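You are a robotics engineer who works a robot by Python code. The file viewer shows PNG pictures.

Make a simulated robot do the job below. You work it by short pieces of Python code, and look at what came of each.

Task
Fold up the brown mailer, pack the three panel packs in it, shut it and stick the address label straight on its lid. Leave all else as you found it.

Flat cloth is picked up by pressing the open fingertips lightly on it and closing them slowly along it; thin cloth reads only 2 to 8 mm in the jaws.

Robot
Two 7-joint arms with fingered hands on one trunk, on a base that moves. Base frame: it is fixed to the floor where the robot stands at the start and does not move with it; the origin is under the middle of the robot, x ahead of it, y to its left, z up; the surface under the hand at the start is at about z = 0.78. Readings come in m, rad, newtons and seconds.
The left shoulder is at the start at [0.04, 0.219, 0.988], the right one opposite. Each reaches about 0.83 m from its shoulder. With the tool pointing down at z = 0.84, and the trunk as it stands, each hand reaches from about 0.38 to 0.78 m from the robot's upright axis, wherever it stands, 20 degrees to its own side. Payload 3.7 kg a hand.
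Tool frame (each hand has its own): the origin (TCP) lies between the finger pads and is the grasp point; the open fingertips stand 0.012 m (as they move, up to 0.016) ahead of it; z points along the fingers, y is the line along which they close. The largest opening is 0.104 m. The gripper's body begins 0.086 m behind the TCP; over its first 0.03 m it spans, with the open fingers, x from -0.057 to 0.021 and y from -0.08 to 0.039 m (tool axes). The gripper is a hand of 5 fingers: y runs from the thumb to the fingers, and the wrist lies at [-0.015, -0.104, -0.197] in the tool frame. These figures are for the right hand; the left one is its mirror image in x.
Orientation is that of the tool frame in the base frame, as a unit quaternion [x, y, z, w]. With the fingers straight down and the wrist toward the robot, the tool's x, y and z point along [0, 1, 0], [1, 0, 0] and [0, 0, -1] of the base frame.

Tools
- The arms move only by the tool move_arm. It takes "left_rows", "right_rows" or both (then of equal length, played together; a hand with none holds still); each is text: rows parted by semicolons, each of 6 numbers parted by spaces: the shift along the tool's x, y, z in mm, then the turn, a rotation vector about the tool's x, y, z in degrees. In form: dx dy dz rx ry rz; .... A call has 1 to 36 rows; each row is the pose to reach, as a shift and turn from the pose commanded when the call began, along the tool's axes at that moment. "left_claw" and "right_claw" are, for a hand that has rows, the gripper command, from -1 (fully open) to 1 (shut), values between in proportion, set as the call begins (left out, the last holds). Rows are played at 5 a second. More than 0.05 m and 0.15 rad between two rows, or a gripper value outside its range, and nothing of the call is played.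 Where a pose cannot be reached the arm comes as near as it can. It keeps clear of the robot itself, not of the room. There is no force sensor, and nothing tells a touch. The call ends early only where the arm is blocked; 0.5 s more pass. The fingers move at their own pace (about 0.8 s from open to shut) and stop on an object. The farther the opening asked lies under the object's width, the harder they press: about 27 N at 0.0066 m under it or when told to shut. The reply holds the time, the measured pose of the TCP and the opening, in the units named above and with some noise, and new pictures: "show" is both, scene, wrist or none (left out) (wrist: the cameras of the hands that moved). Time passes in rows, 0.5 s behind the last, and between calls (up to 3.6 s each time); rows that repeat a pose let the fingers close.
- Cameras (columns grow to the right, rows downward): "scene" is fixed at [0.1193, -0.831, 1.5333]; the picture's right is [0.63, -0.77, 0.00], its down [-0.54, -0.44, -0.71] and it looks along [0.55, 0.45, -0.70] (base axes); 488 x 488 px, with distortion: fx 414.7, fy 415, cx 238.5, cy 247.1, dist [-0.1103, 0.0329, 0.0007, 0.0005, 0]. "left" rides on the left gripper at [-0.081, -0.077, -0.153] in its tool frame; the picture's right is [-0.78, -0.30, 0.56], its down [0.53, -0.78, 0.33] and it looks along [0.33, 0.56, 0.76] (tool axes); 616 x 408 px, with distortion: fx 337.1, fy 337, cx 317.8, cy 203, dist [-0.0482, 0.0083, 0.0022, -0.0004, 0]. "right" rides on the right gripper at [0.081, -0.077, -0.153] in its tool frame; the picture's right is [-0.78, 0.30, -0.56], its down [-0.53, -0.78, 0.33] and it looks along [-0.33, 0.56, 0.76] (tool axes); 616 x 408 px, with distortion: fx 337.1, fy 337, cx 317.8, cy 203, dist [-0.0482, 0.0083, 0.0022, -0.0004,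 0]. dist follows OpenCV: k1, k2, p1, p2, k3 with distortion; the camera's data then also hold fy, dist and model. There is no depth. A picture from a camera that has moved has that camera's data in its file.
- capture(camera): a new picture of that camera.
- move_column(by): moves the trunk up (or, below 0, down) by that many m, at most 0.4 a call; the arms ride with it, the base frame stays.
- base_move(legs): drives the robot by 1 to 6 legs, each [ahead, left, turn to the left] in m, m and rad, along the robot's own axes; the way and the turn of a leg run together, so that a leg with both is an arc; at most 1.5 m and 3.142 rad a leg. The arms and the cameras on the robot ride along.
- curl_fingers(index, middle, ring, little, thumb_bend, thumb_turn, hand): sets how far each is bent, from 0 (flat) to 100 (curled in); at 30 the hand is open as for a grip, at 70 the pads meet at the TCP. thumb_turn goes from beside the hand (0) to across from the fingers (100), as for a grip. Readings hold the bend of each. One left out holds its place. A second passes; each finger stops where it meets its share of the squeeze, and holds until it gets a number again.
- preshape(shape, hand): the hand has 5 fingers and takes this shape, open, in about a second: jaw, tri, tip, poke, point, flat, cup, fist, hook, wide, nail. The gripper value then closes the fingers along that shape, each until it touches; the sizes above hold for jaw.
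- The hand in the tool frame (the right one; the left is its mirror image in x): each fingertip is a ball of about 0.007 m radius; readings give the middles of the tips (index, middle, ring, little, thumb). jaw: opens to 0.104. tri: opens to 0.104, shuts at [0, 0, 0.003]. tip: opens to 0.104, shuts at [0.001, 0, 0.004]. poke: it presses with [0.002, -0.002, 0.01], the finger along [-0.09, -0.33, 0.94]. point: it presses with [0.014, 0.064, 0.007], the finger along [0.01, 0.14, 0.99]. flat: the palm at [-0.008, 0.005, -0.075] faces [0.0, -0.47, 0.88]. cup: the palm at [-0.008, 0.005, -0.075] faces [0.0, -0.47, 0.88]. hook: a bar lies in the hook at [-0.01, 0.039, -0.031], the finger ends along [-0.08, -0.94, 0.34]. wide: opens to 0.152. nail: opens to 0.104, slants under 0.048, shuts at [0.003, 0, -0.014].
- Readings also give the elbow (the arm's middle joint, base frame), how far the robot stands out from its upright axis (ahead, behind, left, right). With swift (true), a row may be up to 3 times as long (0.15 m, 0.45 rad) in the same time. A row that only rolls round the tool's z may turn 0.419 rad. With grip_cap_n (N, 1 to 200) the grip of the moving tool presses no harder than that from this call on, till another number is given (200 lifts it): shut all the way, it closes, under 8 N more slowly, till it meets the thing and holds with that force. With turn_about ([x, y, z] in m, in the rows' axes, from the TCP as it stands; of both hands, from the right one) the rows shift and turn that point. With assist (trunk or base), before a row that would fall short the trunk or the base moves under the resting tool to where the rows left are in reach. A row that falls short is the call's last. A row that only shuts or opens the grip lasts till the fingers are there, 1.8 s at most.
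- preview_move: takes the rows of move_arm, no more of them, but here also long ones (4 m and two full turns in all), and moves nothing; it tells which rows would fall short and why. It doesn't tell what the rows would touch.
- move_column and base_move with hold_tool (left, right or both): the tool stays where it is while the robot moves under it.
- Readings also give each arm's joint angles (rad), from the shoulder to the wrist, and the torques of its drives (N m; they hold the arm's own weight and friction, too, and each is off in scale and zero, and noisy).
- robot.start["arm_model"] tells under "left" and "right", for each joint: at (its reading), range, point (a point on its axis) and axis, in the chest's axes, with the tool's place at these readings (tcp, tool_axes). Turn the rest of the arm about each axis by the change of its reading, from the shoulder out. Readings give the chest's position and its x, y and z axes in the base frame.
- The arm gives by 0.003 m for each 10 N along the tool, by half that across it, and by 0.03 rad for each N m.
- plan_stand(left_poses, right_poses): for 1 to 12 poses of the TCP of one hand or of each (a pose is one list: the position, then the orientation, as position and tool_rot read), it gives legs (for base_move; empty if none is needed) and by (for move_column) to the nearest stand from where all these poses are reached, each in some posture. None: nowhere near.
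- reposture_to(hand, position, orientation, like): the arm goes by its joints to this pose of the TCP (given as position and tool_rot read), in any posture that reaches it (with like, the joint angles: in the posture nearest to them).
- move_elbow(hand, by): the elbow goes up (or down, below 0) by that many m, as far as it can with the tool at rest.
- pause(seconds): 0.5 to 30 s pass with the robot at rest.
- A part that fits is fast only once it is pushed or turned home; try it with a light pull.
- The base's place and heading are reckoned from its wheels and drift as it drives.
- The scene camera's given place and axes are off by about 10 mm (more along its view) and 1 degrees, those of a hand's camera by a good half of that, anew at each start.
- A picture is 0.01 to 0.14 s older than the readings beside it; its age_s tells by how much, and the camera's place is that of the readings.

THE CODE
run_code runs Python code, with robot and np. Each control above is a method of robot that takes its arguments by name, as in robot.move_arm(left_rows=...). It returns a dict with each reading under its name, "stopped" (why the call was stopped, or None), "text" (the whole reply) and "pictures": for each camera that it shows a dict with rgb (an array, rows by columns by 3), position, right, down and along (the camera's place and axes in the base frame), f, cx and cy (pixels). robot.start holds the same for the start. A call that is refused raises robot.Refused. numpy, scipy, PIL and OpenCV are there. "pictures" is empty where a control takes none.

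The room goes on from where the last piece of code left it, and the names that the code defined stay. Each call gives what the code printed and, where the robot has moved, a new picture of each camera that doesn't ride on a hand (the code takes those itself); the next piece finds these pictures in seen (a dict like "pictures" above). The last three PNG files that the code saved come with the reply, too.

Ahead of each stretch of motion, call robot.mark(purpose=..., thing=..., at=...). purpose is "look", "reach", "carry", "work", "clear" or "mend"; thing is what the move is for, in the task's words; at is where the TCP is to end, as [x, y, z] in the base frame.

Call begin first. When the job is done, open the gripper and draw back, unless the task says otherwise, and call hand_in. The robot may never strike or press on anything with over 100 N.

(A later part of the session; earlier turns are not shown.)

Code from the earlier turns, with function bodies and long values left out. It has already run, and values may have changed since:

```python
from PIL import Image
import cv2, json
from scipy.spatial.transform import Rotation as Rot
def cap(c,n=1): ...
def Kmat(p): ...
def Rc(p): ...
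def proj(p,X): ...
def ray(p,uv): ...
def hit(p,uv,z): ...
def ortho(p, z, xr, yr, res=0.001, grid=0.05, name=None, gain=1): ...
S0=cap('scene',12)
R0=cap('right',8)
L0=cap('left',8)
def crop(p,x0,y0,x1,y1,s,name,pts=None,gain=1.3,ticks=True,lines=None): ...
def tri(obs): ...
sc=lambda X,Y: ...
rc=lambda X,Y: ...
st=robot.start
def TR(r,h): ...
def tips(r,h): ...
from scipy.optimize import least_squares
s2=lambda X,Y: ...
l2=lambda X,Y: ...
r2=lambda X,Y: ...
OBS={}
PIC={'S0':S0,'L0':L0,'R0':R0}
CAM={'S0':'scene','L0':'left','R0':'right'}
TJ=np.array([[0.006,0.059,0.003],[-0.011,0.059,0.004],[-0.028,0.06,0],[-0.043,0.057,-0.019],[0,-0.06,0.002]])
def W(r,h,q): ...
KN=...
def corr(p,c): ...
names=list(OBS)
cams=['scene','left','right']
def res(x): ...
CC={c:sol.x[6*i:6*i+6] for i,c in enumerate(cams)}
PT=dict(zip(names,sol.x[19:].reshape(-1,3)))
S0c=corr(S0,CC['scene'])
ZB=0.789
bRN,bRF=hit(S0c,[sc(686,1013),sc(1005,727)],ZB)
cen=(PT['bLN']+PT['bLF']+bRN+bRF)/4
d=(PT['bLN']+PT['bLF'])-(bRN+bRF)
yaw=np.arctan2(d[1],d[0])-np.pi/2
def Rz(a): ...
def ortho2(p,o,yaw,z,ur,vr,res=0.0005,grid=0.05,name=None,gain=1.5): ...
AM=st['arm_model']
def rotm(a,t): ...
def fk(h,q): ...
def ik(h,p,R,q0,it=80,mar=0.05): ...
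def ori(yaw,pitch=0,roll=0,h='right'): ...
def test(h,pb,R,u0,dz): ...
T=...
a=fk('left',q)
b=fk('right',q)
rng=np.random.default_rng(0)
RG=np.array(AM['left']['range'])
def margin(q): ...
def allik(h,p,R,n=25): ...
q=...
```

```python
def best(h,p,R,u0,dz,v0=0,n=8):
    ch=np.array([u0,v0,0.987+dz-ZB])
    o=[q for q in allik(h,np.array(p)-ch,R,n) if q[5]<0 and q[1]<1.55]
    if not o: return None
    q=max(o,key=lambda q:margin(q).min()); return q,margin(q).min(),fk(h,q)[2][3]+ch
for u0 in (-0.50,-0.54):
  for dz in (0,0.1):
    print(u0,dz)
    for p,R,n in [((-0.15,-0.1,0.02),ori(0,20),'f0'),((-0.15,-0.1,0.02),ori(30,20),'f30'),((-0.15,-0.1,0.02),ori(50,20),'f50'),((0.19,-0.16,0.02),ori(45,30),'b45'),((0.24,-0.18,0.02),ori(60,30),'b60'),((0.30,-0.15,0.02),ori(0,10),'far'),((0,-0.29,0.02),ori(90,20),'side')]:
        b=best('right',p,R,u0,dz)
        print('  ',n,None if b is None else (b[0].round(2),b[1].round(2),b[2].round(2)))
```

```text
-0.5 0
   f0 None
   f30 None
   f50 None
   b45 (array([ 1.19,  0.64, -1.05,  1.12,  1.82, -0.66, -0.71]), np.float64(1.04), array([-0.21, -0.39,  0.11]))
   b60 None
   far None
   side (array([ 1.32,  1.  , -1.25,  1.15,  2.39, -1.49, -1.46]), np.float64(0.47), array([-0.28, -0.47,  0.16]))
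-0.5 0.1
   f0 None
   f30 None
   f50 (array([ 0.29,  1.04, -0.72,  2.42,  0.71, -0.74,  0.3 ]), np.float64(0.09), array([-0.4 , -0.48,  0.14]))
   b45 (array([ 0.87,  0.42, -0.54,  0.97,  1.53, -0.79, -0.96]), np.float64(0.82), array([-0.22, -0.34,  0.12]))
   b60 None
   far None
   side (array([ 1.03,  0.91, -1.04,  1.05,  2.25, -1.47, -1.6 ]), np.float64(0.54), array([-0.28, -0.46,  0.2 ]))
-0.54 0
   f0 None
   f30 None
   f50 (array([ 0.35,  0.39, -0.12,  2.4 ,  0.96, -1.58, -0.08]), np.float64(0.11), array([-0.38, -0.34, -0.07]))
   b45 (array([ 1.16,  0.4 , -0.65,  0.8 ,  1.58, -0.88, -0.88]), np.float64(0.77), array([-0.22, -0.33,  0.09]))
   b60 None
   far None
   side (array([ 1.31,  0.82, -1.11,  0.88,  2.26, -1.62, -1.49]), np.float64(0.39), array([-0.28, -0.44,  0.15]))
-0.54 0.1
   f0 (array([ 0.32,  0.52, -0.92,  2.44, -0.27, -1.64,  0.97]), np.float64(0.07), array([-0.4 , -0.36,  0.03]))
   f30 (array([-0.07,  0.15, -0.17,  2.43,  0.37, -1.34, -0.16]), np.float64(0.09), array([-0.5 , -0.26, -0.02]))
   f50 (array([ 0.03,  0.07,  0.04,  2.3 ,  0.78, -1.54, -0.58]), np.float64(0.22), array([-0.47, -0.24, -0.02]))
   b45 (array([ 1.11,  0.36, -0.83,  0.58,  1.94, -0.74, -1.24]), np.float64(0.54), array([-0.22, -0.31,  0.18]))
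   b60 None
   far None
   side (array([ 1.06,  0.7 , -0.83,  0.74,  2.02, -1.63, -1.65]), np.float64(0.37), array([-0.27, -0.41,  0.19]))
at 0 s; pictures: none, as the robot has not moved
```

```python
for u0,dz in ((-0.58,0),(-0.61,0),(-0.58,0.08)):
    print(u0,dz)
    for h,p,R,n in [('right',(-0.15,-0.05,0.02),ori(0,15),'f0'),('right',(-0.15,-0.05,0.02),ori(20,15),'f20'),('right',(-0.03,-0.05,0.08),ori(20,15),'fend'),('right',(-0.08,-0.19,0.05),ori(20,15),'ear0'),('right',(-0.02,-0.1,0.05),ori(80,15),'ear1'),('left',(0,0.08,0.01),ori(-80,0,0,'left'),'hold'),('right',(0,-0.29,0.02),ori(90,20),'side')]:
        b=best(h,p,R,u0,dz,n=12)
        print('  ',n,None if b is None else (b[0].round(2),b[1].round(2),b[2].round(2)))
```

```text
-0.58 0
   f0 (array([ 1.38,  0.5 , -1.45,  2.31,  0.55, -1.82,  1.6 ]), np.float64(0.18), array([-0.26, -0.35,  0.15]))
   f20 (array([ 0.56,  0.19, -0.55,  2.35,  0.23, -1.82,  0.44]), np.float64(0.16), array([-0.36, -0.27, -0.06]))
   fend (array([ 1.49,  0.61, -1.32,  1.89,  0.84, -1.23,  0.98]), np.float64(0.62), array([-0.27, -0.38,  0.18]))
   ear0 (array([ 1.52,  1.13, -1.46,  2.15,  0.95, -0.96,  0.87]), np.float64(0.36), array([-0.39, -0.5 ,  0.19]))
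   ear1 (array([ 1.34,  0.64, -1.12,  1.3 ,  1.98, -1.18, -0.87]), np.float64(0.82), array([-0.28, -0.39,  0.15]))
   hold (array([ 1.29,  0.38, -0.97,  1.12,  1.56, -1.42, -0.78]), np.float64(0.59), array([-0.25,  0.32,  0.13]))
   side (array([ 1.47,  0.59, -1.35,  0.4 ,  2.37, -1.73, -1.69]), np.float64(0.27), array([-0.27, -0.38,  0.18]))
-0.61 0
   f0 (array([ 1.6 ,  0.52, -1.66,  2.21,  0.65, -1.62,  1.71]), np.float64(0.3), array([-0.29, -0.36,  0.21]))
   f20 (array([ 0.92,  0.54, -0.92,  2.24,  0.5 , -1.57,  0.87]), np.float64(0.27), array([-0.34, -0.37,  0.04]))
   fend (array([ 1.39,  0.55, -1.18,  1.77,  0.81, -1.25,  0.83]), np.float64(0.75), array([-0.29, -0.37,  0.16]))
   ear0 (array([ 1.23,  1.02, -1.1 ,  2.03,  0.95, -1.06,  0.69]), np.float64(0.48), array([-0.4 , -0.48,  0.15]))
   ear1 (array([ 1.39,  0.56, -1.15,  1.1 ,  2.01, -1.22, -0.97]), np.float64(0.78), array([-0.29, -0.37,  0.16]))
   hold (array([ 1.38,  0.31, -1.05,  0.88,  1.63, -1.4 , -0.91]), np.float64(0.61), array([-0.27,  0.3 ,  0.15]))
   side None
-0.58 0.08
   f0 (array([ 0.22, -0.01, -0.62,  2.25, -0.38, -1.67,  0.46]), np.float64(0.26), array([-0.45, -0.2 , -0.03]))
   f20 (array([ 0.62,  0.55, -0.94,  2.29,  0.23, -1.46,  0.83]), np.float64(0.22), array([-0.37, -0.37,  0.06]))
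   fend (array([ 0.87,  0.41, -0.8 ,  1.9 ,  0.47, -1.39,  0.61]), np.float64(0.62), array([-0.3 , -0.33,  0.1 ]))
   ear0 (array([ 0.36,  0.14,  0.05,  2.13,  0.42, -1.6 , -0.17]), np.float64(0.39), array([-0.41, -0.26, -0.01]))
   ear1 (array([ 1.15,  0.61, -1.04,  1.27,  1.88, -1.14, -0.97]), np.float64(0.87), array([-0.29, -0.39,  0.18]))
   hold (array([ 1.44,  0.45, -1.57,  1.08,  2.  , -1.03, -0.93]), np.float64(0.86), array([-0.25,  0.34,  0.24]))
   side None
at 0 s; pictures: none, as the robot has not moved
```

```python
def leg_to(r,xy,hd):
    x,y,h=r['robot x, y, heading']; D=Rz(-h)[:2,:2]@(np.array(xy)-[x,y]); th=hd-h
    s=1 if abs(th)<1e-6 else (th/2)/np.sin(th/2)
    L=Rz(-th/2)[:2,:2]@D*s
    return [float(L[0]),float(L[1]),float(th)]
tgt=cen+Rz(yaw)@np.array([-0.60,0,0])
leg=leg_to(st,tgt[:2],yaw); print(tgt,leg)
robot.mark(purpose='reach',thing='brown mailer',at=[float(x) for x in cen+[0,0,0.25]])
r=robot.base_move(legs=[leg]); print(r['text'])
```

```text
[-0.1619921  -0.40215467  0.78900113] [-0.1358002900436537, -0.41351241856829946, -0.14775986208305714]
t: 3.2
left_position: [0.42, -0.4879, 1.0494]
left_tool_rot: [0.757, 0.653, 0.0, -0.002]
left_opening: 0.1035
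left_shape: jaw
left_bend: [30.0, 30.0, 30.0, 30.0, 30.0, 97.0]
left_fingertips: [[-0.0066, 0.0593, 0.0029], [0.0108, 0.0597, 0.0042], [0.0292, 0.0602, -0.0005], [0.0429, 0.0574, -0.0194], [0.0002, -0.059, 0.002]]
left_joint angles: [1.751, -0.037, -0.808, 1.004, 0.726, -1.866, 0.717]
left_joint torques: [17.07, 2.46, 2.13, 2.67, -0.41, 0.38, -0.14]
left_elbow: [0.2115, -0.2585, 1.0586]
right_position: [0.1643, -0.8195, 1.0797]
right_tool_rot: [0.757, 0.653, 0.001, -0.002]
right_opening: 0.1038
right_shape: jaw
right_bend: [30.0, 30.0, 30.0, 30.0, 30.0, 97.0]
right_fingertips: [[0.0059, 0.0583, 0.0024], [-0.0114, 0.0594, 0.004], [-0.028, 0.059, 0.0007], [-0.0431, 0.0568, -0.0186], [-0.0002, -0.059, 0.0027]]
right_joint angles: [0.141, 2.117, 0.447, 1.805, 2.011, -1.356, 0.442]
right_joint torques: [5.7, 9.47, 4.97, -3.67, -0.23, 0.76, 0.09]
right_elbow: [-0.2009, -0.8857, 1.1643]
trunk travel left (down, up): [-0.225, 0.246]
robot x, y, heading: [-0.165, -0.3963, -0.143]
stands out: [0.666, 0.428, 0.28, 0.565]
chest position: [-0.1637, -0.4011, 0.9882]
chest axes: [[0.9892, -0.1463, -0.0009], [0.1463, 0.9892, 0.0024], [0.0006, -0.0025, 1.0]]
at 3 s; pictures: scene
```

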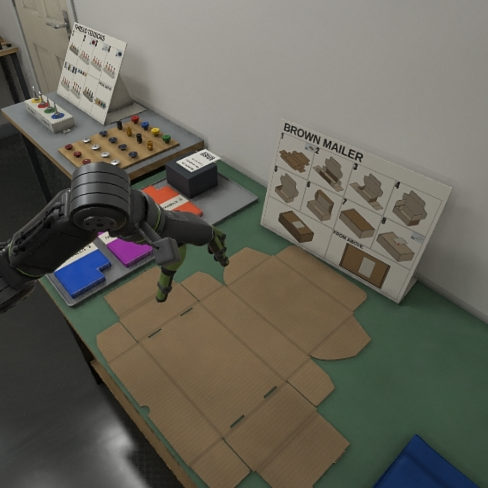

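```python
r1=r
S1=cap('scene',8); L1=cap('left',8); R1=cap('right',8)
S1c=corr(S1,CC['scene']); L1c=corr(L1,CC['left']); R1c=corr(R1,CC['right'])
BP={'bLN':(-83,134),'bLF':(83,134),'bRN':(-83,-134),'bRF':(83,-134),'s1':(-59,130.5),'s2':(-26,130.5),'s3':(26,130.5),'s4':(59,130.5),'sR1':(-59,-130.5),'sR2':(-26,-130.5),'sR3':(26,-130.5),'sR4':(59,-130.5),
'RinF':(75,-296),'RinN':(-75,-296),'LinF':(75,296),'LinN':(-75,296),'dR1':(285,-194),'dL1':(285,194),'beR1':(141,-210),'beL1':(141,210),'feR1':(-141,-210),'feL1':(-141,210),'lidfR':(315,-125),'lidfL':(315,125),'lidhR':(160,-127),'lidhL':(160,127),'fR':(-158,-134),'fL':(-158,134)}
bw=lambda q: cen+Rz(yaw)@np.array([q[0]/1000,q[1]/1000,0])
pts=np.array([bw(q) for q in BP.values()])
crop(L1c,0,0,616,408,2.6,'a.png',pts=pts,gain=1.5)
crop(R1c,0,0,616,408,2.6,'b.png',pts=pts,gain=1.5)
crop(S1c,110,180,250,320,7,'c.png',pts=W(r1,'left',TJ),gain=2)
```

```text
at 3 s; pictures: a.png, b.png, c.png
```

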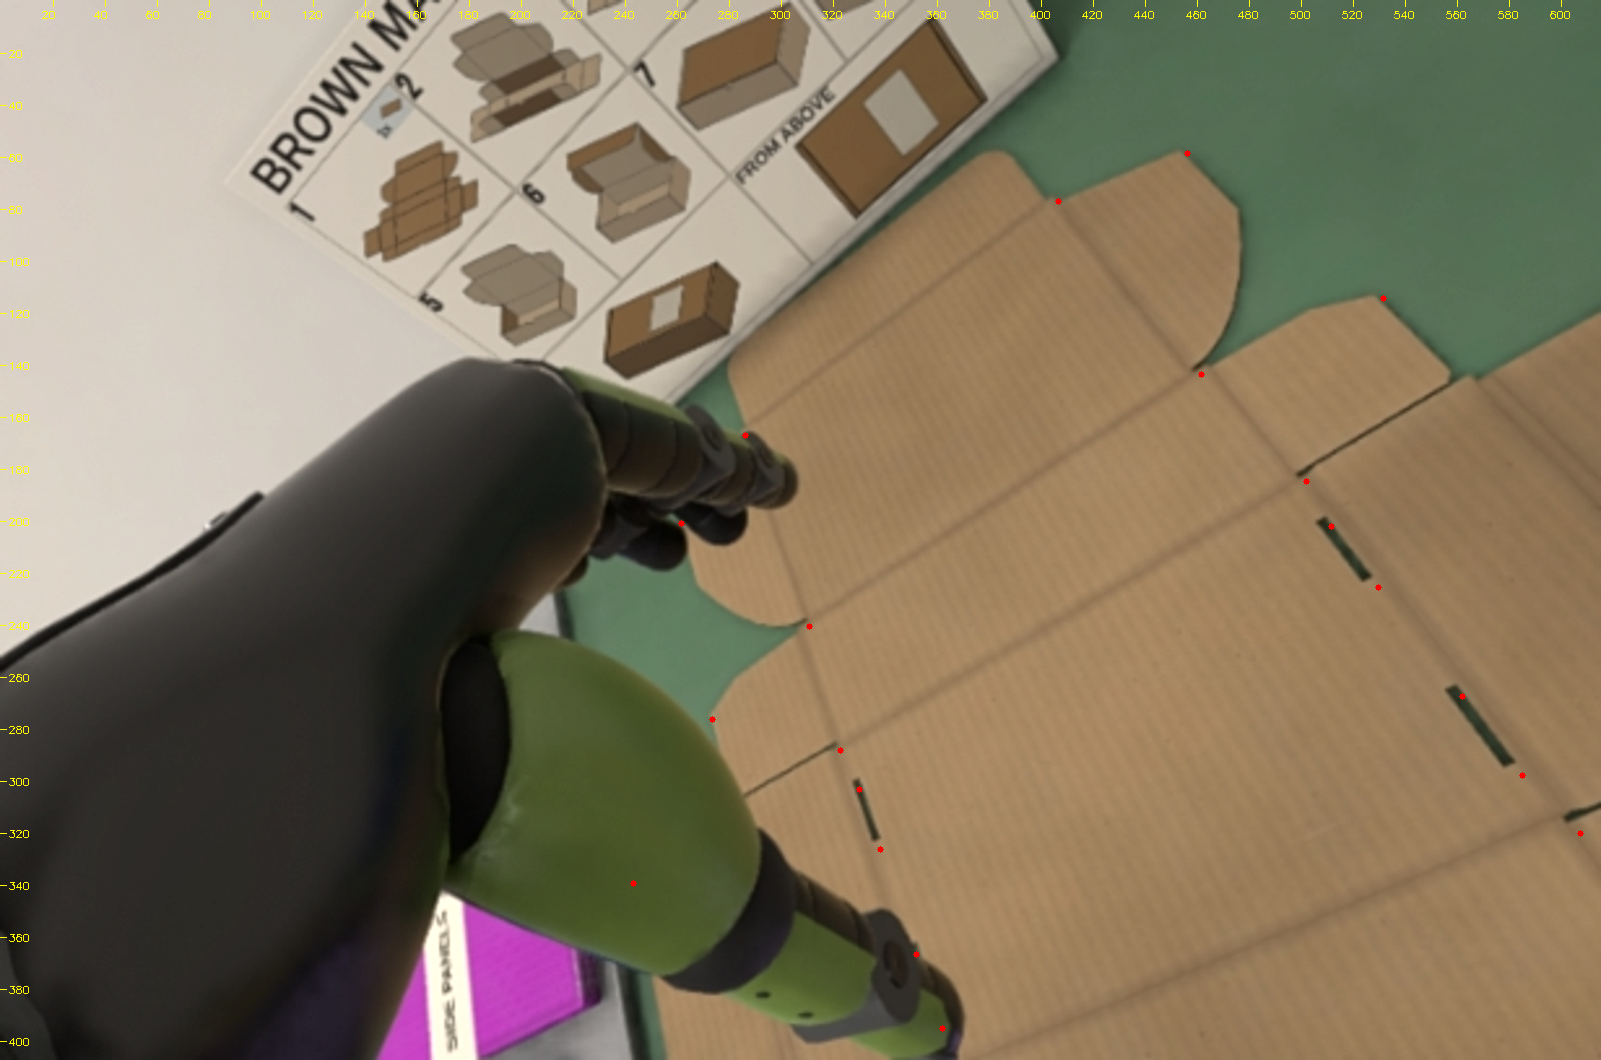

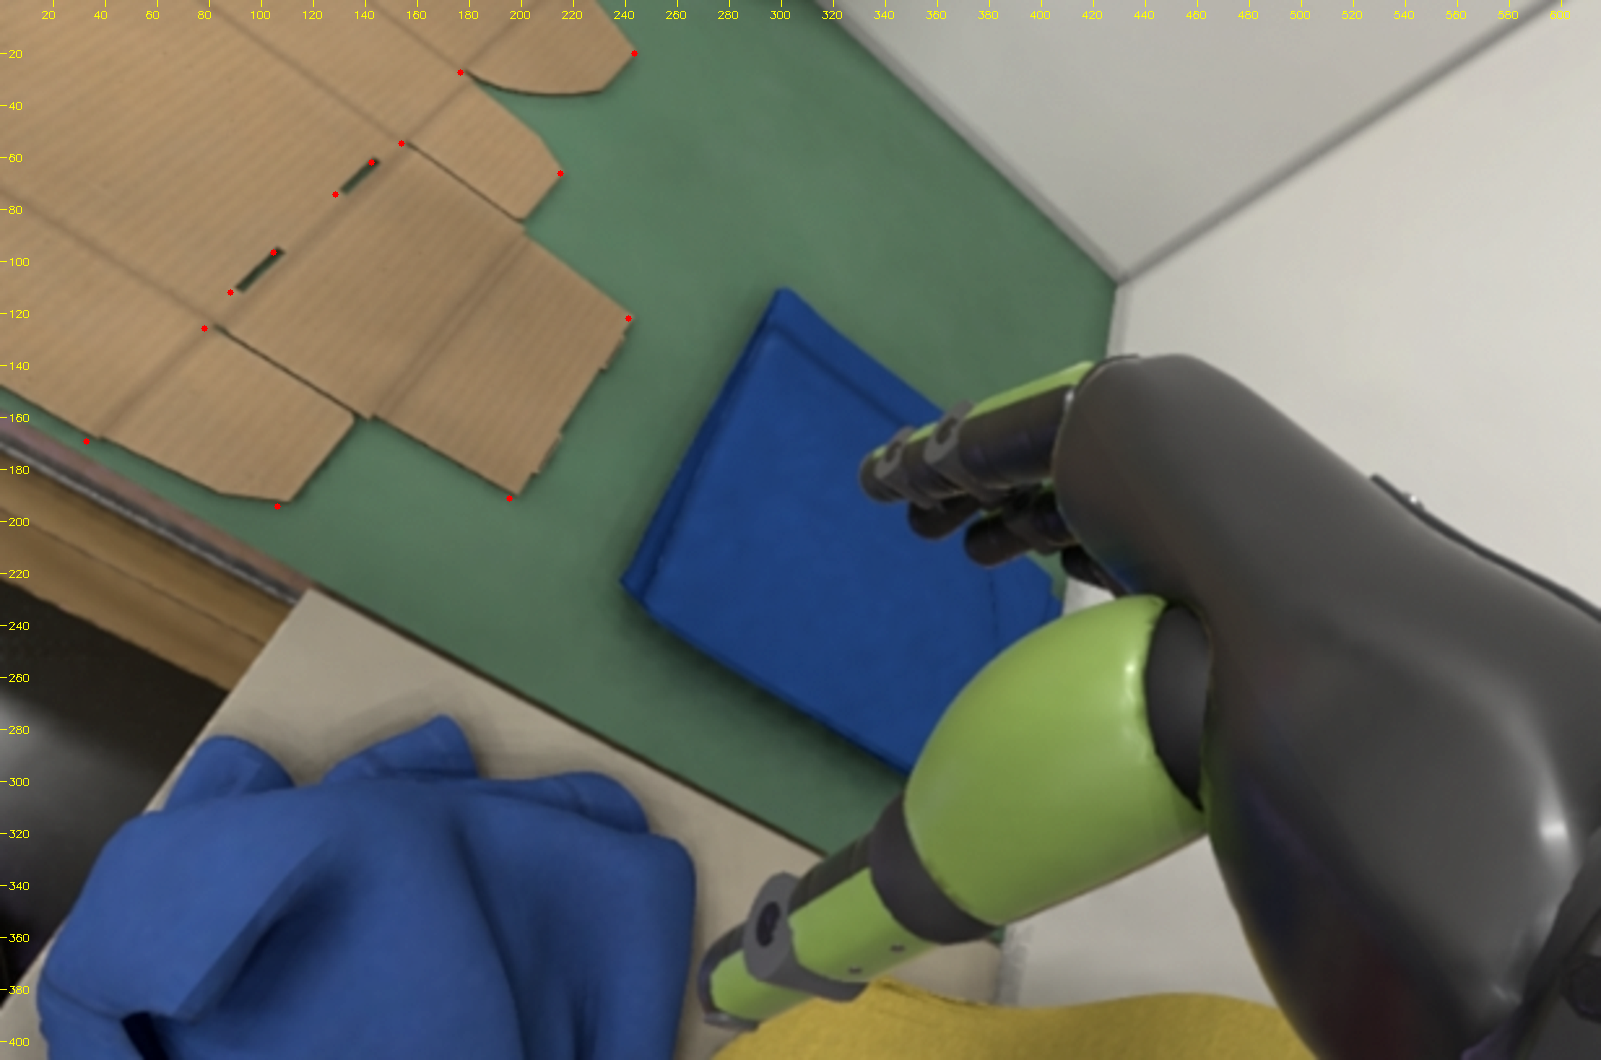

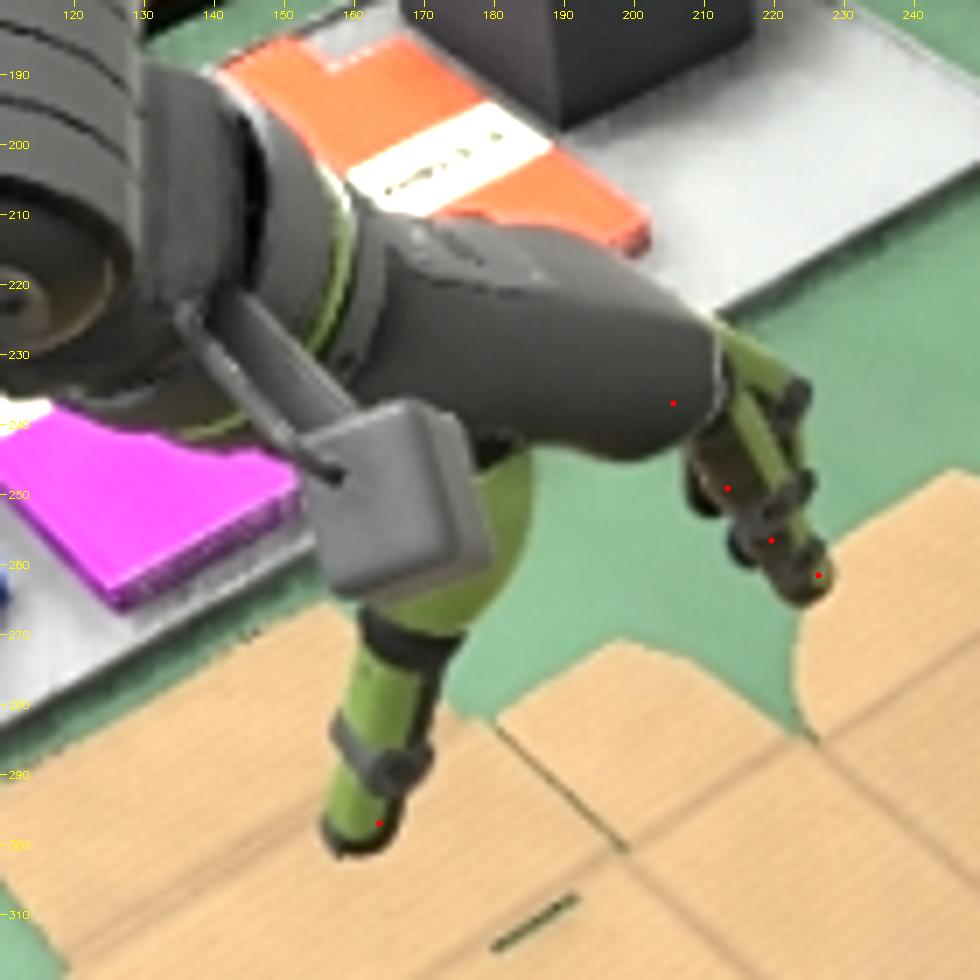

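```python
h1=lambda X,Y:(X/2.6-.5,Y/2.6-.5)
PIC.update(S1=S1,L1=L1,R1=R1); CAM.update(S1='scene',L1='left',R1='right')
STAND={'L0':0,'R0':0,'L1':1,'R1':1}
for k,q in {'bRN':(686,1013),'bRF':(1005,727),'sR3':(896,812),'sR4':(958,759),'beR1':(1251,764),'beR2':(1220,702),'dR1':(1432,522),'dR2':(1353,604),'lidhR':(1122,598)}.items(): OBS[k]=[('S0',sc(*q))]
for k,q in {'bRF':(1298,474),'sR4':(1321,519),'sR3':(1367,578),'sR2':(1451,687),'sR1':(1510,765),'bRN':(1564,819),'s4':(856,780),'s3':(877,840),'bLF':(836,743),'lidhR':(1194,369),'beR1':(1377,294),'beR2':(1310,310),'dR1':(1183,149),'dR2':(1238,207)}.items(): OBS[k].append(('L1',h1(*q)))
for k,q in {'bRN':(215,327),'sR1':(238,291),'sR2':(281,249),'sR3':(342,192),'sR4':(378,159),'bRF':(406,143),'RinF':(634,316),'beR1':(564,173),'dR1':(637,52),'dR2':(601,91),'lidhR':(466,71)}.items(): OBS[k].append(('R1',h1(*q)))
KN=[k+(0,) if len(k)==4 else k for k in KN]
KN+=[('S1',(160.6,296.6),W(r1,'left',TJ[4]),0.8,1),('S1',(224,261.5),W(r1,'left',TJ[0]),0.8,1)]
piv=np.array([-0.165,-0.396,0])
def odo(o,X): return (np.asarray(X)-piv)@Rz(o[2]).T+piv+[o[0],o[1],0]   # reported -> world
def odop(o,p):
    q=dict(p); q['position']=odo(o,p['position']); q['right'],q['down'],q['along']=Rc(p)@Rz(o[2]).T; return q
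names=list(OBS); X0=np.array([tri([(corr(PIC[n],CC[CAM[n]]),uv) for n,uv in OBS[k]])[0] for k in names])
flat=('bLN','bLF','bRN','bRF','s1','s2','s3','s4','sR1','sR2','sR3','sR4','lidhL','lidfL','lidhR')
def res(x):
    cc={c:x[6*i:6*i+6] for i,c in enumerate(cams)}; o=x[19:22]; X=x[22:].reshape(-1,3)
    Q={n:corr(PIC[n],cc[CAM[n]]) for n in PIC}; r=[]
    for n in ('L1','R1'): Q[n]=odop(o,Q[n])
    for i,k in enumerate(names):
        for n,uv in OBS[k]: r+=list((proj(Q[n],X[i])[0]-uv)/0.5)
        if k in flat: r.append((X[i,2]-x[18])/0.0006)
    for n,uv,Xk,s,sd in KN: r+=list((proj(Q[n],odo(o,Xk) if sd else Xk)[0]-uv)/s)
    r+=list(cc['scene']/np.array([.012,.012,.012,.008,.008,.014]))
    for c in ('left','right'): r+=list(cc[c]/np.array([.007,.007,.007,.004,.004,.006]))
    r+=list(o/np.array([.006,.006,.008]))
    return np.array(r)
sol=least_squares(res,np.r_[CC['scene'],CC['left'],CC['right'],0.789,0,0,0,X0.ravel()],loss='soft_l1')
CC={c:sol.x[6*i:6*i+6] for i,c in enumerate(cams)}; O1=sol.x[19:22]
print({c:v.round(4) for c,v in CC.items()},sol.x[18],O1,sol.cost,len(sol.fun))
cov=np.linalg.inv(sol.jac.T@sol.jac); print(np.sqrt(np.diag(cov))[:22].round(4))
PT=dict(zip(names,sol.x[22:].reshape(-1,3)))
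cenW=np.mean([PT[k] for k in flat[:12]],0)
d=sum(PT[k] for k in('s1','s2','s3','s4'))-sum(PT[k] for k in('sR1','sR2','sR3','sR4')); yawW=np.arctan2(d[1],d[0])-np.pi/2
print(cenW,np.degrees(yawW))
for k in names: print(k,((PT[k]-cenW)@Rz(yawW)*1000).round(0),end='; ')
R1w=odop(O1,corr(R1,CC['right']))
print()
for z in (0.785,0.85,0.9):
    print(z,((hit(R1w,[h1(*q) for q in[(315,588),(0,1010),(1120,283),(1000,940),(40,990),(200,790),(350,790),(690,870),(880,980)]],z)-cenW)@Rz(yawW)*1000).round(0)[:,:2].tolist())
```

```text
{'scene': array([-0.0214,  0.0015, -0.0011, -0.0044, -0.0013,  0.0154]), 'left': array([ 0.0063, -0.0191,  0.0096, -0.0029, -0.0031,  0.0041]), 'right': array([-0.0043,  0.002 ,  0.0034, -0.0018,  0.0002, -0.0031])} 0.7880148315934675 [-0.00238916  0.00159183 -0.00076715] 55.38868492240785 342
[0.0027 0.0037 0.0034 0.0035 0.0024 0.0035 0.0042 0.005  0.0035 0.0014
 0.0011 0.0014 0.0033 0.0037 0.0023 0.0011 0.001  0.0012 0.0025 0.0016
 0.0029 0.0026]
[ 0.43242574 -0.48865812  0.7880038 ] -8.012668278782488
LinF [ 76. 297.  -1.]; LinN [-74. 297.  -3.]; LoutN [-82. 215.  -2.]; LoutF [ 83. 214.  -2.]; bLN [-83. 134.  -0.]; bLF [ 83. 135.   0.]; s1 [-59. 131.   0.]; s2 [-26. 130.   0.]; s3 [ 26. 130.   0.]; s4 [ 59. 131.   0.]; feL1 [-140.  211.    0.]; feL2 [-153.  186.   -3.]; fL [-157.  135.   -0.]; beL1 [141. 210.   1.]; beL2 [150. 184.   4.]; lidhL [160. 127.   0.]; dL1 [285. 194.   1.]; dL2 [226. 193.   1.]; lidfL [315. 125.  -0.]; RinF [  75. -297.   -1.]; sR1 [ -60. -131.   -0.]; sR2 [ -26. -131.    0.]; labNL [326. 544.  80.]; labNR [327. 470.  78.]; labFR [440. 470.  78.]; labFL [443. 546.  76.]; blkNL [303. 567.  72.]; blkNR [303. 450.  77.]; blkNRb [299. 448.  11.]; obFL [282. 474.  21.]; obFR [282. 431.  20.]; obNR [161. 431.  20.]; obNL [161.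 474.  20.]; oFR [281. 368.  21.]; oMR [246. 336.  21.]; oNR [162. 335.  20.]; oFL [282. 537.  21.]; oML [246. 569.  23.]; pbFL [137. 474.  21.]; pbFR [137. 431.  19.]; pbNR [ 15. 431.  19.]; pbNL [ 15. 474.  20.]; pFR [137. 368.  19.]; pMR [101. 336.  20.]; pNR [ 17. 338.  13.]; sign [375. 233.   3.]; tray [450. 317.  10.]; bRN [ -83. -134.   -0.]; bRF [  83. -134.   -0.]; sR3 [  27. -130.   -0.]; sR4 [  59. -131.    0.]; beR1 [ 139. -211.    1.]; beR2 [ 152. -185.    1.]; dR1 [ 283. -195.    2.]; dR2 [ 229. -194.   -1.]; lidhR [ 160. -127.   -0.]; 
0.785 [[-170.0, -243.0], [-356.0, -241.0], [514.0, -695.0], [-166.0, -691.0], [-347.0, -248.0], [-266.0, -253.0], [-241.0, -304.0], [-208.0, -472.0], [-218.0, -608.0]]
0.85 [[-189.0, -248.0], [-348.0, -246.0], [396.0, -635.0], [-186.0, -631.0], [-340.0, -252.0], [-271.0, -257.0], [-250.0, -301.0], [-222.0, -444.0], [-230.0, -560.0]]
0.9 [[-203.0, -252.0], [-342.0, -251.0], [306.0, -589.0], [-201.0, -586.0], [-335.0, -256.0], [-275.0, -260.0], [-257.0, -298.0], [-232.0, -423.0], [-239.0, -524.0]]
at 3 s; pictures: none, as the robot has not moved
```

```python
from scipy.spatial.transform import Slerp
# B frame: origin at the blank's middle (top face), x=u away from robot, y=v left.  reported = BO + BR @ B
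def setB(o):
    global BO,BR
    BR=Rz(-o[2])@Rz(yawW); BO=Rz(-o[2])@(cenW-piv-[o[0],o[1],0])+piv
setB(O1)
toB=lambda X:(np.asarray(X)-BO)@BR
frB=lambda X:np.asarray(X)@BR.T+BO
def poseB(r,h):
    p,R=TR(r,h); return toB(p),BR.T@R
def tipsB(r,h): return toB(tips(r,h))
def camB(c,n=3):
    p=corr(cap(c,n),CC[c]); q=dict(p)
    if c=='scene': q['position']=(p['position']-cenW)@Rz(yawW); q['right'],q['down'],q['along']=Rc(p)@Rz(yawW)
    else: q['position']=toB(p['position']); q['right'],q['down'],q['along']=Rc(p)@BR
    return q
def read(n=1):
    rs=[robot.capture(camera='scene') for i in range(n)]; r=dict(rs[-1])
    for k in r:
        if k.startswith(('left_','right_')) and not isinstance(r[k],str): r[k]=np.mean([x[k] for x in rs],0)
    return r
rs=[robot.capture(camera='scene') for i in range(8)]
print([k for k in rs[0]]); 
if 'left_position' in rs[0]: print(np.std([x['left_position'] for x in rs],0),np.std([x['left_joint torques'] for x in rs],0))
LAST=r1
CMD={h:poseB(r1,h) for h in('left','right')}
def interp(P0,way,step=0.03,astep=7):
    # way: list of (p,R) or (p,R,n); returns dense poses
    out=[]; p0,R0_=P0
    for w in way:
        p1,R1_=np.array(w[0],float),w[1] if w[1] is not None else R0_
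        rv=Rot.from_matrix(R1_@R0_.T).as_rotvec()
        n=max(1,int(np.ceil(np.linalg.norm(p1-p0)/step-1e-6)),int(np.ceil(np.degrees(np.linalg.norm(rv))/astep-1e-6)))
        if len(w)>2: n=max(w[2],int(np.ceil(np.linalg.norm(p1-p0)/0.048)),int(np.ceil(np.degrees(np.linalg.norm(rv))/8.4)))
        for i in range(1,n+1): out.append((p0+(p1-p0)*i/n,Rot.from_rotvec(rv*i/n).as_matrix()@R0_))
        p0,R0_=p1,R1_
    return out
def rows(h,poses):
    p0,R0_=CMD[h]
    return '; '.join(' '.join(f'{x:.2f}' for x in np.r_[R0_.T@(p-p0)*1000,np.degrees(Rot.from_matrix(R0_.T@R).as_rotvec())]) for p,R in poses)
def pad(L,R):
    if L and R:
        n=max(len(L),len(R)); L=L+[L[-1]]*(n-len(L)); R=R+[R[-1]]*(n-len(R))
    return L,R
def prev(L=None,R=None):
    L,R=pad(L,R); kw={}
    if L: kw['left_rows']=rows('left',L)
    if R: kw['right_rows']=rows('right',R)
    print(robot.preview_move(**kw)['text'][:700])
def rep(r,hs=('left','right')):
    for h in hs:
        p,R=poseB(r,h); e=(p-CMD[h][0])*1000; a=np.degrees(Rot.from_matrix(R@CMD[h][1].T).as_rotvec())
        print(h,'p',(p*1000).round(1),'err',e.round(1),a.round(1),'open',round(float(r[h+'_opening']),4),'q',np.round(r[h+'_joint angles'],2),'elb',(toB(r[h+'_elbow'])*1000).round(0))
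        print('   tips',(tipsB(r,h)*1000).round(1).tolist(),'tq',np.round(r[h+'_joint torques'],1))
def claw(op,mx=0.104): return float(np.clip(1-2*op/mx,-1,1))
def go(L=None,R=None,lc=None,rc_=None,quiet=False,**kw):
    global LAST
    L,R=pad(L,R)
    if L: kw['left_rows']=rows('left',L)
    if R: kw['right_rows']=rows('right',R)
    if lc is not None: kw['left_claw']=lc
    if rc_ is not None: kw['right_claw']=rc_
    r=robot.move_arm(**kw); LAST=r
    if L: CMD['left']=L[-1]
    if R: CMD['right']=R[-1]
    if r['stopped']: print('STOPPED',r['stopped'])
    if not quiet: rep(r,[h for h,x in(('left',L),('right',R)) if x])
    return r
def mark(purpose,thing,at): robot.mark(purpose=purpose,thing=thing,at=[float(x) for x in frB(at)])
def chest(r): return toB(r['chest position']),BR.T@np.array(r['chest axes']).T
def fkB(h,q,r=None):
    c,Rch=chest(r or LAST); p,R,pts,ax=fk(h,q); return c+Rch@p,Rch@R,c+pts@Rch.T,ax@Rch.T
def ikB(h,p,R,q0,r=None):
    c,Rch=chest(r or LAST); return ik(h,Rch.T@(np.array(p)-c),Rch.T@R,q0)
rep(r1); print(chest(r1)[0],fkB('right',r1['right_joint angles'])[0])
HL=(np.array([0.0,0.075,0.03]),ori(-85,0,0,'left'))
Lp=interp(CMD['left'],[HL],0.045,8); print(len(Lp)); prev(L=Lp)
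PR=(np.array([-0.15,-0.06,0.10]),ori(10,15))
qg,e=ikB('right',*PR,[1.6,0.6,-1.6,2.1,0.7,-1.5,1.5]); print(qg.round(2),e)
q0=np.array(r1['right_joint angles'])
for t in np.linspace(0,1,7):
    p,R,pts,_=fkB('right',q0+(qg-q0)*t); print(p.round(2),pts[3].round(2),pts[5].round(2))
```

```text
['stopped', 'text', 'taken', 'pictures']
left p [-1.500e+01 -2.000e-01  2.614e+02] err [0. 0. 0.] [0. 0. 0.] open 0.1035 q [ 1.75 -0.04 -0.81  1.    0.73 -1.87  0.72] elb [-253.  198.  271.]
   tips [[44.2, -7.3, 258.3], [44.8, 10.1, 257.0], [45.4, 28.5, 261.8], [42.8, 42.2, 280.7], [-74.0, 0.5, 259.6]] tq [17.1  2.5  2.1  2.7 -0.4  0.4 -0.1]
right p [-222.3 -364.   291.7] err [0. 0. 0.] [0. 0. 0.] open 0.1038 q [ 0.14  2.12  0.45  1.8   2.01 -1.36  0.44] elb [-575. -480.  376.]
   tips [[-163.9, -358.6, 289.2], [-163.0, -375.9, 287.5], [-163.5, -392.5, 290.8], [-165.8, -407.7, 310.0], [-281.3, -363.7, 289.1]] tq [ 5.7  9.5  5.  -3.7 -0.2  0.8  0.1]
[-0.60510229  0.00484986  0.2001962 ] [-0.2242717  -0.36064299  0.29375493]
11
every row is in reach
left fingertips at the last pose, as now bent (base frame): [[0.436, -0.471, 0.817], [0.452, -0.473, 0.816], [0.469, -0.475, 0.82], [0.484, -0.472, 0.839], [0.448, -0.354, 0.818]]
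[ 1.71  0.66 -1.48  2.25  0.87 -1.49  1.43] 2.5758862987340043e-06
[-0.22 -0.36  0.29] [-0.58 -0.48  0.37] [-0.33 -0.37  0.49]
[-0.23 -0.42  0.23] [-0.59 -0.51  0.3 ] [-0.33 -0.44  0.42]
[-0.21 -0.4   0.15] [-0.56 -0.53  0.22] [-0.31 -0.44  0.35]
[-0.17 -0.34  0.1 ] [-0.51 -0.52  0.17] [-0.27 -0.39  0.3 ]
[-0.15 -0.24  0.09] [-0.43 -0.5   0.16] [-0.25 -0.3   0.28]
[-0.14 -0.14  0.09] [-0.36 -0.45  0.18] [-0.26 -0.19  0.27]
[-0.15 -0.06  0.1 ] [-0.31 -0.39  0.24] [-0.3  -0.1   0.26]
at 3 s; pictures: scene
```

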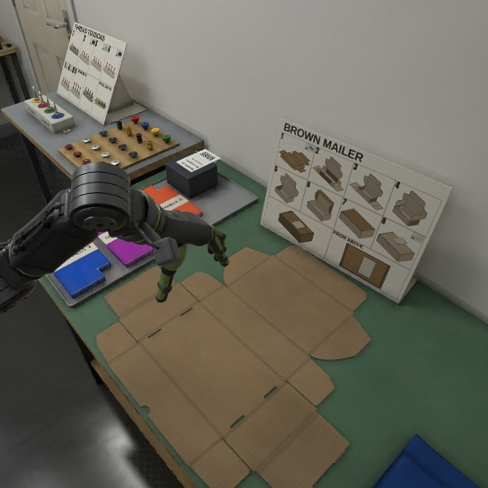

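```python
mark('reach','brown mailer',HL[0])
r=robot.move_column(by=0.08); LAST=r
for h in CMD: CMD[h]=poseB(r,h)
print(r['chest position'],r['robot x, y, heading'])
R2=camB('right',4)
HL=(np.array([0.0,0.078,0.03]),ori(-85,0,0,'left'))
Lp=interp(CMD['left'],[HL],0.04,8)
r=go(L=Lp,lc=claw(0.07))
L2=camB('left',4)
ptsB=np.array([[q[0]/1000,q[1]/1000,0] for q in BP.values()])
crop(L2,0,0,616,408,2,'a.png',pts=np.r_[ptsB,tipsB(r,'left')],gain=1.5)
crop(R2,0,0,616,408,2,'b.png',pts=ptsB,gain=1.5)
```

```text
[-0.1618, -0.4025, 1.0655] [-0.1649, -0.3964, -0.143]
left p [-0.6 77.7 32.9] err [-0.6 -0.3  2.9] [ 0.1  0.1 -0. ] open 0.0721 q [ 1.22  0.26 -0.86  0.87  1.46 -1.44 -1.04] elb [-267.  289.  184.]
   tips [[-3.3, 35.3, 28.8], [14.2, 36.3, 28.4], [30.3, 36.9, 33.4], [45.7, 37.6, 45.7], [-3.8, 119.8, 29.3]] tq [17.5  1.5  2.7  4.7  1.   0.2 -0.1]
at 8 s; pictures: scene, a.png, b.png
```

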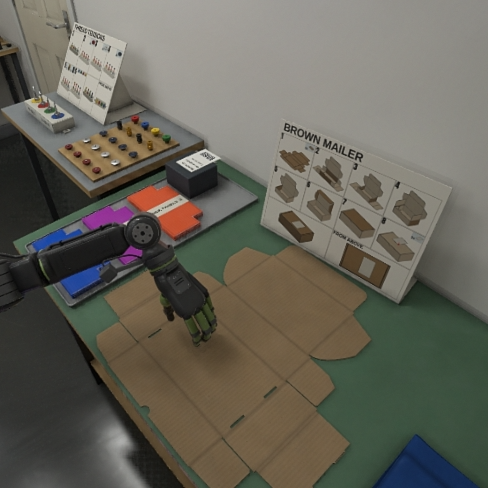

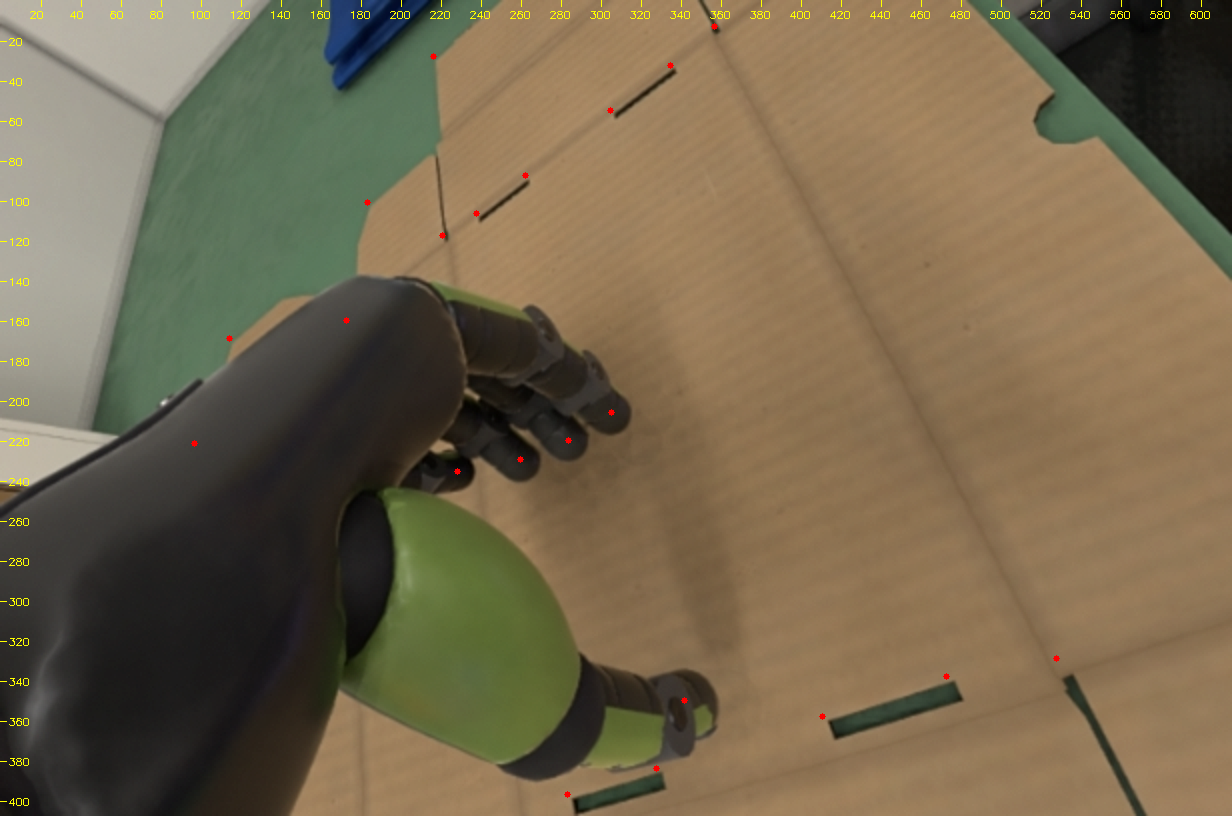

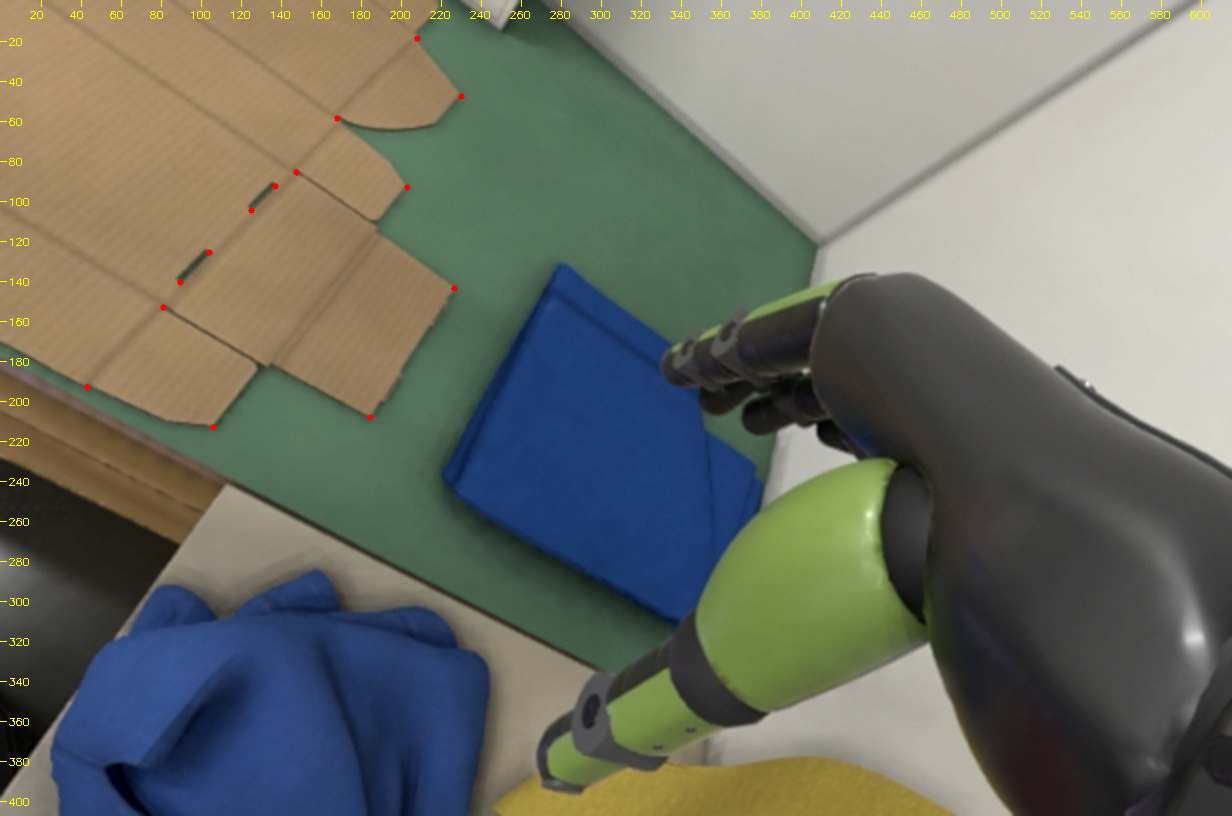

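```python
r2_=r
def worldcam(p):  # B-frame cam from older picture in reported frame
    p=corr(p,CC['right']); q=dict(p); q['position']=toB(p['position']); q['right'],q['down'],q['along']=Rc(p)@BR; return q
h2=lambda X,Y:(X/2-.5,Y/2-.5)
R1b=worldcam(R1)
for a,b in [((122,1015),(106,767)),((441,714),(316,569)),((780,288),(561,263)),((620,580),(442,477)),((315,588),(227,485))]:
    print(tri([(R1b,h1(*a)),(R2,h2(*b))]))
PIC['L2']=cap('left',4); CAM['L2']='left'
for k,q in {'s1':(958,690),'s2':(832,730),'s3':(663,780),'s4':(575,806),'bLN':(1067,678),'sR1':(675,71),'sR2':(616,116),'sR3':(528,182),'sR4':(480,219),'bRF':(447,240),'bRN':(717,31),'RinF':(436,62)}.items(): OBS[k].append(('L2',h2(*q)))
tp=tips(r2_,'left')
KN+=[('L2',h2(612,413),tp[0],1.5,1),('L2',h2(567,440),tp[1],1.5,1),('L2',h2(519,460),tp[2],1.5,1),('L2',h2(690,706),tp[4],3,1)]
def bundle():
    global CC,O1,PT,cenW,yawW,sol
    def res(x):
        cc={c:x[6*i:6*i+6] for i,c in enumerate(cams)}; o=x[19:22]; X=x[22:].reshape(-1,3)
        Q={n:corr(PIC[n],cc[CAM[n]]) for n in PIC}; r=[]
        for n in Q:
            if n[0]!='S' and n[1]!='0': Q[n]=odop(o,Q[n])
        for i,k in enumerate(names):
            for n,uv in OBS[k]: r+=list((proj(Q[n],X[i])[0]-uv)/(0.5 if n[1] in '01' else 1.0))
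            if k in flat: r.append((X[i,2]-x[18])/0.0006)
        for n,uv,Xk,s,sd in KN: r+=list((proj(Q[n],odo(o,Xk) if sd else Xk)[0]-uv)/s)
        r+=list(cc['scene']/np.array([.012,.012,.012,.008,.008,.014]))
        for c in ('left','right'): r+=list(cc[c]/np.array([.007,.007,.007,.004,.004,.006]))
        r+=list(o/np.array([.006,.006,.008]))
        return np.array(r)
    sol=least_squares(res,sol.x,loss='soft_l1')
    CC={c:sol.x[6*i:6*i+6] for i,c in enumerate(cams)}; O1=sol.x[19:22]
    print({c:v.round(4) for c,v in CC.items()},sol.x[18],O1,sol.cost,len(sol.fun))
    PT=dict(zip(names,sol.x[22:].reshape(-1,3)))
    cenW=np.mean([PT[k] for k in flat[:12]],0)
    d=sum(PT[k] for k in('s1','s2','s3','s4'))-sum(PT[k] for k in('sR1','sR2','sR3','sR4')); yawW=np.arctan2(d[1],d[0])-np.pi/2
    print(cenW,np.degrees(yawW)); setB(O1)
bundle()
for k in names: print(k,((PT[k]-cenW)@Rz(yawW)*1000).round(0),end='; ')
for h in CMD: CMD[h]=poseB(LAST,h)
print(CMD['left'][0],LAST['chest position'])
```

```text
(array([-0.33873791, -0.27686592,  0.06521452]), [array([-0.1, -0.1]), array([0.1, 0.1])])
(array([-0.19642933, -0.32070259,  0.00622652]), [array([-0.1, -0.2]), array([0.1, 0.2])])
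(array([ 1.77965809e-01, -3.71426176e-01,  2.72706523e-04]), [array([-0.2, -0.2]), array([0.2, 0.2])])
(array([-0.09380063, -0.36585538,  0.0138969 ]), [array([0.3, 0.3]), array([-0.2, -0.2])])
(array([-0.17553636, -0.24296169,  0.01635168]), [array([-1.3, -0.5]), array([1.2, 0.4])])
{'scene': array([-0.02  ,  0.0032, -0.002 , -0.001 , -0.0007,  0.0117]), 'left': array([ 0.009 , -0.0172,  0.0082, -0.0028, -0.0037,  0.0052]), 'right': array([-0.0027,  0.004 ,  0.0045, -0.0015,  0.    , -0.0029])} 0.7843518589815961 [-0.00331356 -0.00145961 -0.00135057] 58.89122104659682 374
[ 0.43259142 -0.49015641  0.78435432] -7.985708553858879
LinF [ 76. 299.  -1.]; LinN [-75. 299.  -2.]; LoutN [-82. 216.  -1.]; LoutF [ 84. 216.  -2.]; bLN [-83. 136.  -0.]; bLF [ 84. 136.   0.]; s1 [-60. 131.   0.]; s2 [-26. 131.   0.]; s3 [ 26. 131.   0.]; s4 [ 60. 131.  -0.]; feL1 [-141.  212.    0.]; feL2 [-154.  187.   -3.]; fL [-158.  136.    0.]; beL1 [142. 212.   0.]; beL2 [151. 185.   4.]; lidhL [161. 128.   0.]; dL1 [287. 196.   0.]; dL2 [228. 195.   0.]; lidfL [317. 126.  -0.]; RinF [  76. -299.   -1.]; sR1 [ -60. -132.   -0.]; sR2 [ -27. -132.   -0.]; labNL [329. 548.  81.]; labNR [329. 473.  79.]; labFR [443. 473.  78.]; labFL [446. 550.  76.]; blkNL [305. 571.  73.]; blkNR [305. 453.  77.]; blkNRb [301. 451.  11.]; obFL [283. 477.  21.]; obFR [284. 434.  20.]; obNR [161. 434.  20.]; obNL [162. 477.  20.]; oFR [283. 371.  21.]; oMR [248. 338.  20.]; oNR [163. 337.  20.]; oFL [284. 541.  20.]; oML [248. 573.  23.]; pbFL [138. 477.  21.]; pbFR [138. 434.  19.]; pbNR [ 15. 434.  19.]; pbNL [ 15. 477.  21.]; pFR [137. 371.  19.]; pMR [102. 338.  20.]; pNR [ 17. 340.  13.]; sign [378. 235.   2.]; tray [453. 319.   9.]; bRN [ -83. -135.   -0.]; bRF [  83. -135.   -0.]; sR3 [  27. -131.   -0.]; sR4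 [  60. -132.   -0.]; beR1 [ 140. -213.    0.]; beR2 [ 153. -187.    0.]; dR1 [ 285. -196.    1.]; dR2 [ 230. -196.   -2.]; lidhR [ 161. -128.   -0.]; [-0.00134673  0.07561903  0.03654568] [-0.1636, -0.4018, 1.0653]
at 8 s; pictures: none, as the robot has not moved
```

```python
HLR=ori(-85,0,0,'left')
mark('reach','brown mailer',(0,0.076,0.009))
r=go(L=interp(CMD['left'],[((0,0.076,0.016),HLR,2),((0,0.076,0.009),HLR,2)]))
PR=(np.array([-0.15,-0.06,0.13]),ori(10,15))
mark('reach','brown mailer front wall',PR[0])
r=robot.preshape(shape='nail',hand='right'); LAST=r; rep(r); print(r['right_fingertips'],r['right_bend'])
qg,e=ikB('right',*PR,[1.5,0.6,-1.5,2.1,0.7,-1.5,1.4]); print(qg.round(2),e)
q0=np.array(r['right_joint angles'])
for t in np.linspace(0,1,7):
    p,R,pts,_=fkB('right',q0+(qg-q0)*t); print(p.round(2),pts[3].round(2),pts[5].round(2))
```

```text
left p [-0.7 76.7 10.7] err [-0.7  0.7  1.7] [-0.2  0.1  0. ] open 0.0721 q [ 1.18  0.25 -0.86  0.83  1.45 -1.41 -1.09] elb [-271.  282.  179.]
   tips [[-3.4, 34.3, 6.9], [14.1, 35.3, 6.5], [30.2, 36.0, 11.5], [45.6, 36.8, 23.8], [-4.1, 119.7, 7.1]] tq [16.   0.6  1.9  3.2  0.5  0.2 -0.2]
left p [-0.3 77.  10.9] err [-0.3  1.   1.9] [0.1 0.  0.2] open 0.0572 q [ 1.19  0.24 -0.86  0.83  1.44 -1.41 -1.08] elb [-267.  284.  178.]
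   tips [[-3.5, 40.9, 7.5], [13.9, 40.5, 6.4], [30.7, 36.3, 11.5], [46.1, 37.1, 23.9], [-2.6, 107.9, 8.3]] tq [15.8 -0.6  1.5  3.4  0.7  0.2 -0.2]
right p [-224.7 -363.7  375.5] err [-2.   0.2  0.9] [0. 0. 0.] open 0.0976 q [ 0.14  2.12  0.44  1.8   2.02 -1.36  0.44] elb [-577. -482.  455.]
   tips [[-166.5, -364.0, 373.3], [-228.8, -372.3, 417.1], [-232.2, -388.9, 427.5], [-234.4, -400.2, 432.6], [-283.7, -363.3, 372.9]] tq [ 5.1  9.   4.7 -3.8 -0.3  0.7  0. ]
[[0.0002, 0.0582, 0.0022], [-0.0086, -0.0041, -0.0416], [-0.0252, -0.0073, -0.052], [-0.0365, -0.0094, -0.0571], [-0.0002, -0.059, 0.0027]] [31.0, 90.0, 93.0, 93.0, 33.0, 97.0]
[ 1.52  0.66 -1.47  2.28  0.69 -1.51  1.42] 2.8662336275521993e-05
[-0.22 -0.36  0.38] [-0.58 -0.48  0.46] [-0.33 -0.37  0.57]
[-0.23 -0.42  0.3 ] [-0.59 -0.51  0.38] [-0.33 -0.44  0.5 ]
[-0.21 -0.42  0.21] [-0.56 -0.53  0.31] [-0.3  -0.44  0.41]
[-0.18 -0.35  0.15] [-0.51 -0.52  0.25] [-0.27 -0.39  0.35]
[-0.15 -0.26  0.12] [-0.44 -0.5   0.22] [-0.25 -0.3   0.32]
[-0.14 -0.15  0.12] [-0.37 -0.45  0.23] [-0.26 -0.19  0.31]
[-0.15 -0.06  0.13] [-0.31 -0.39  0.27] [-0.3  -0.1   0.29]
at 10 s; pictures: scene
```

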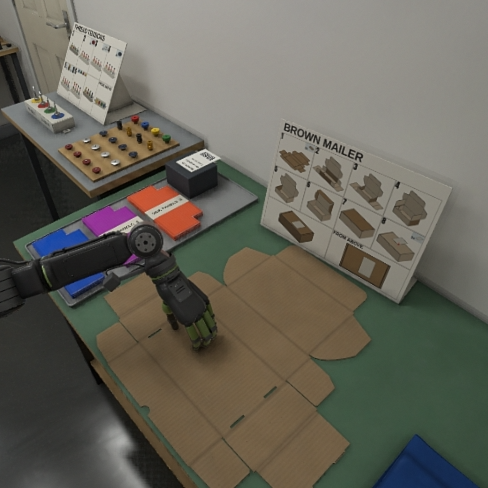

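```python
def repost(h,p,R,like=None):
    global LAST
    kw=dict(hand=h,position=[float(x) for x in frB(p)],orientation=[float(x) for x in Rot.from_matrix(BR@R).as_quat()])
    if like is not None: kw['like']=[float(x) for x in like]
    r=robot.reposture_to(**kw); LAST=r; CMD[h]=(np.array(p,float),R)
    if r['stopped']: print('STOPPED',r['stopped'])
    return r
r=repost('right',*PR,like=qg); rep(r); print(r['left_bend'],r['t'])
```

```text
left p [-1.9 77.2 10.3] err [-1.9  1.2  1.3] [-0.1 -0.   0.2] open 0.0698 q [ 1.18  0.25 -0.86  0.83  1.45 -1.41 -1.08] elb [-272.  284.  177.]
   tips [[-3.6, 34.7, 6.6], [12.9, 37.6, 7.5], [29.1, 36.5, 11.0], [44.5, 37.3, 23.4], [-6.1, 117.9, 7.3]] tq [15.6  1.7  1.5  3.2  0.3  0.  -0.2]
right p [-150.1  -59.6  129.5] err [-0.1  0.4 -0.5] [0.1 0.2 0.1] open 0.0976 q [ 1.47  0.65 -1.41  2.28  0.67 -1.54  1.39] elb [-304. -394.  259.]
   tips [[-94.2, -49.5, 142.4], [-163.2, -70.4, 174.4], [-166.6, -88.4, 180.9], [-167.1, -99.8, 186.8], [-207.1, -69.4, 112.1]] tq [13.5 -0.3  6.1 -0.3 -0.9  0.3  0. ]
[43.0, 44.0, 43.0, 43.0, 43.0, 99.0] 16.4
at 16 s; pictures: scene
```

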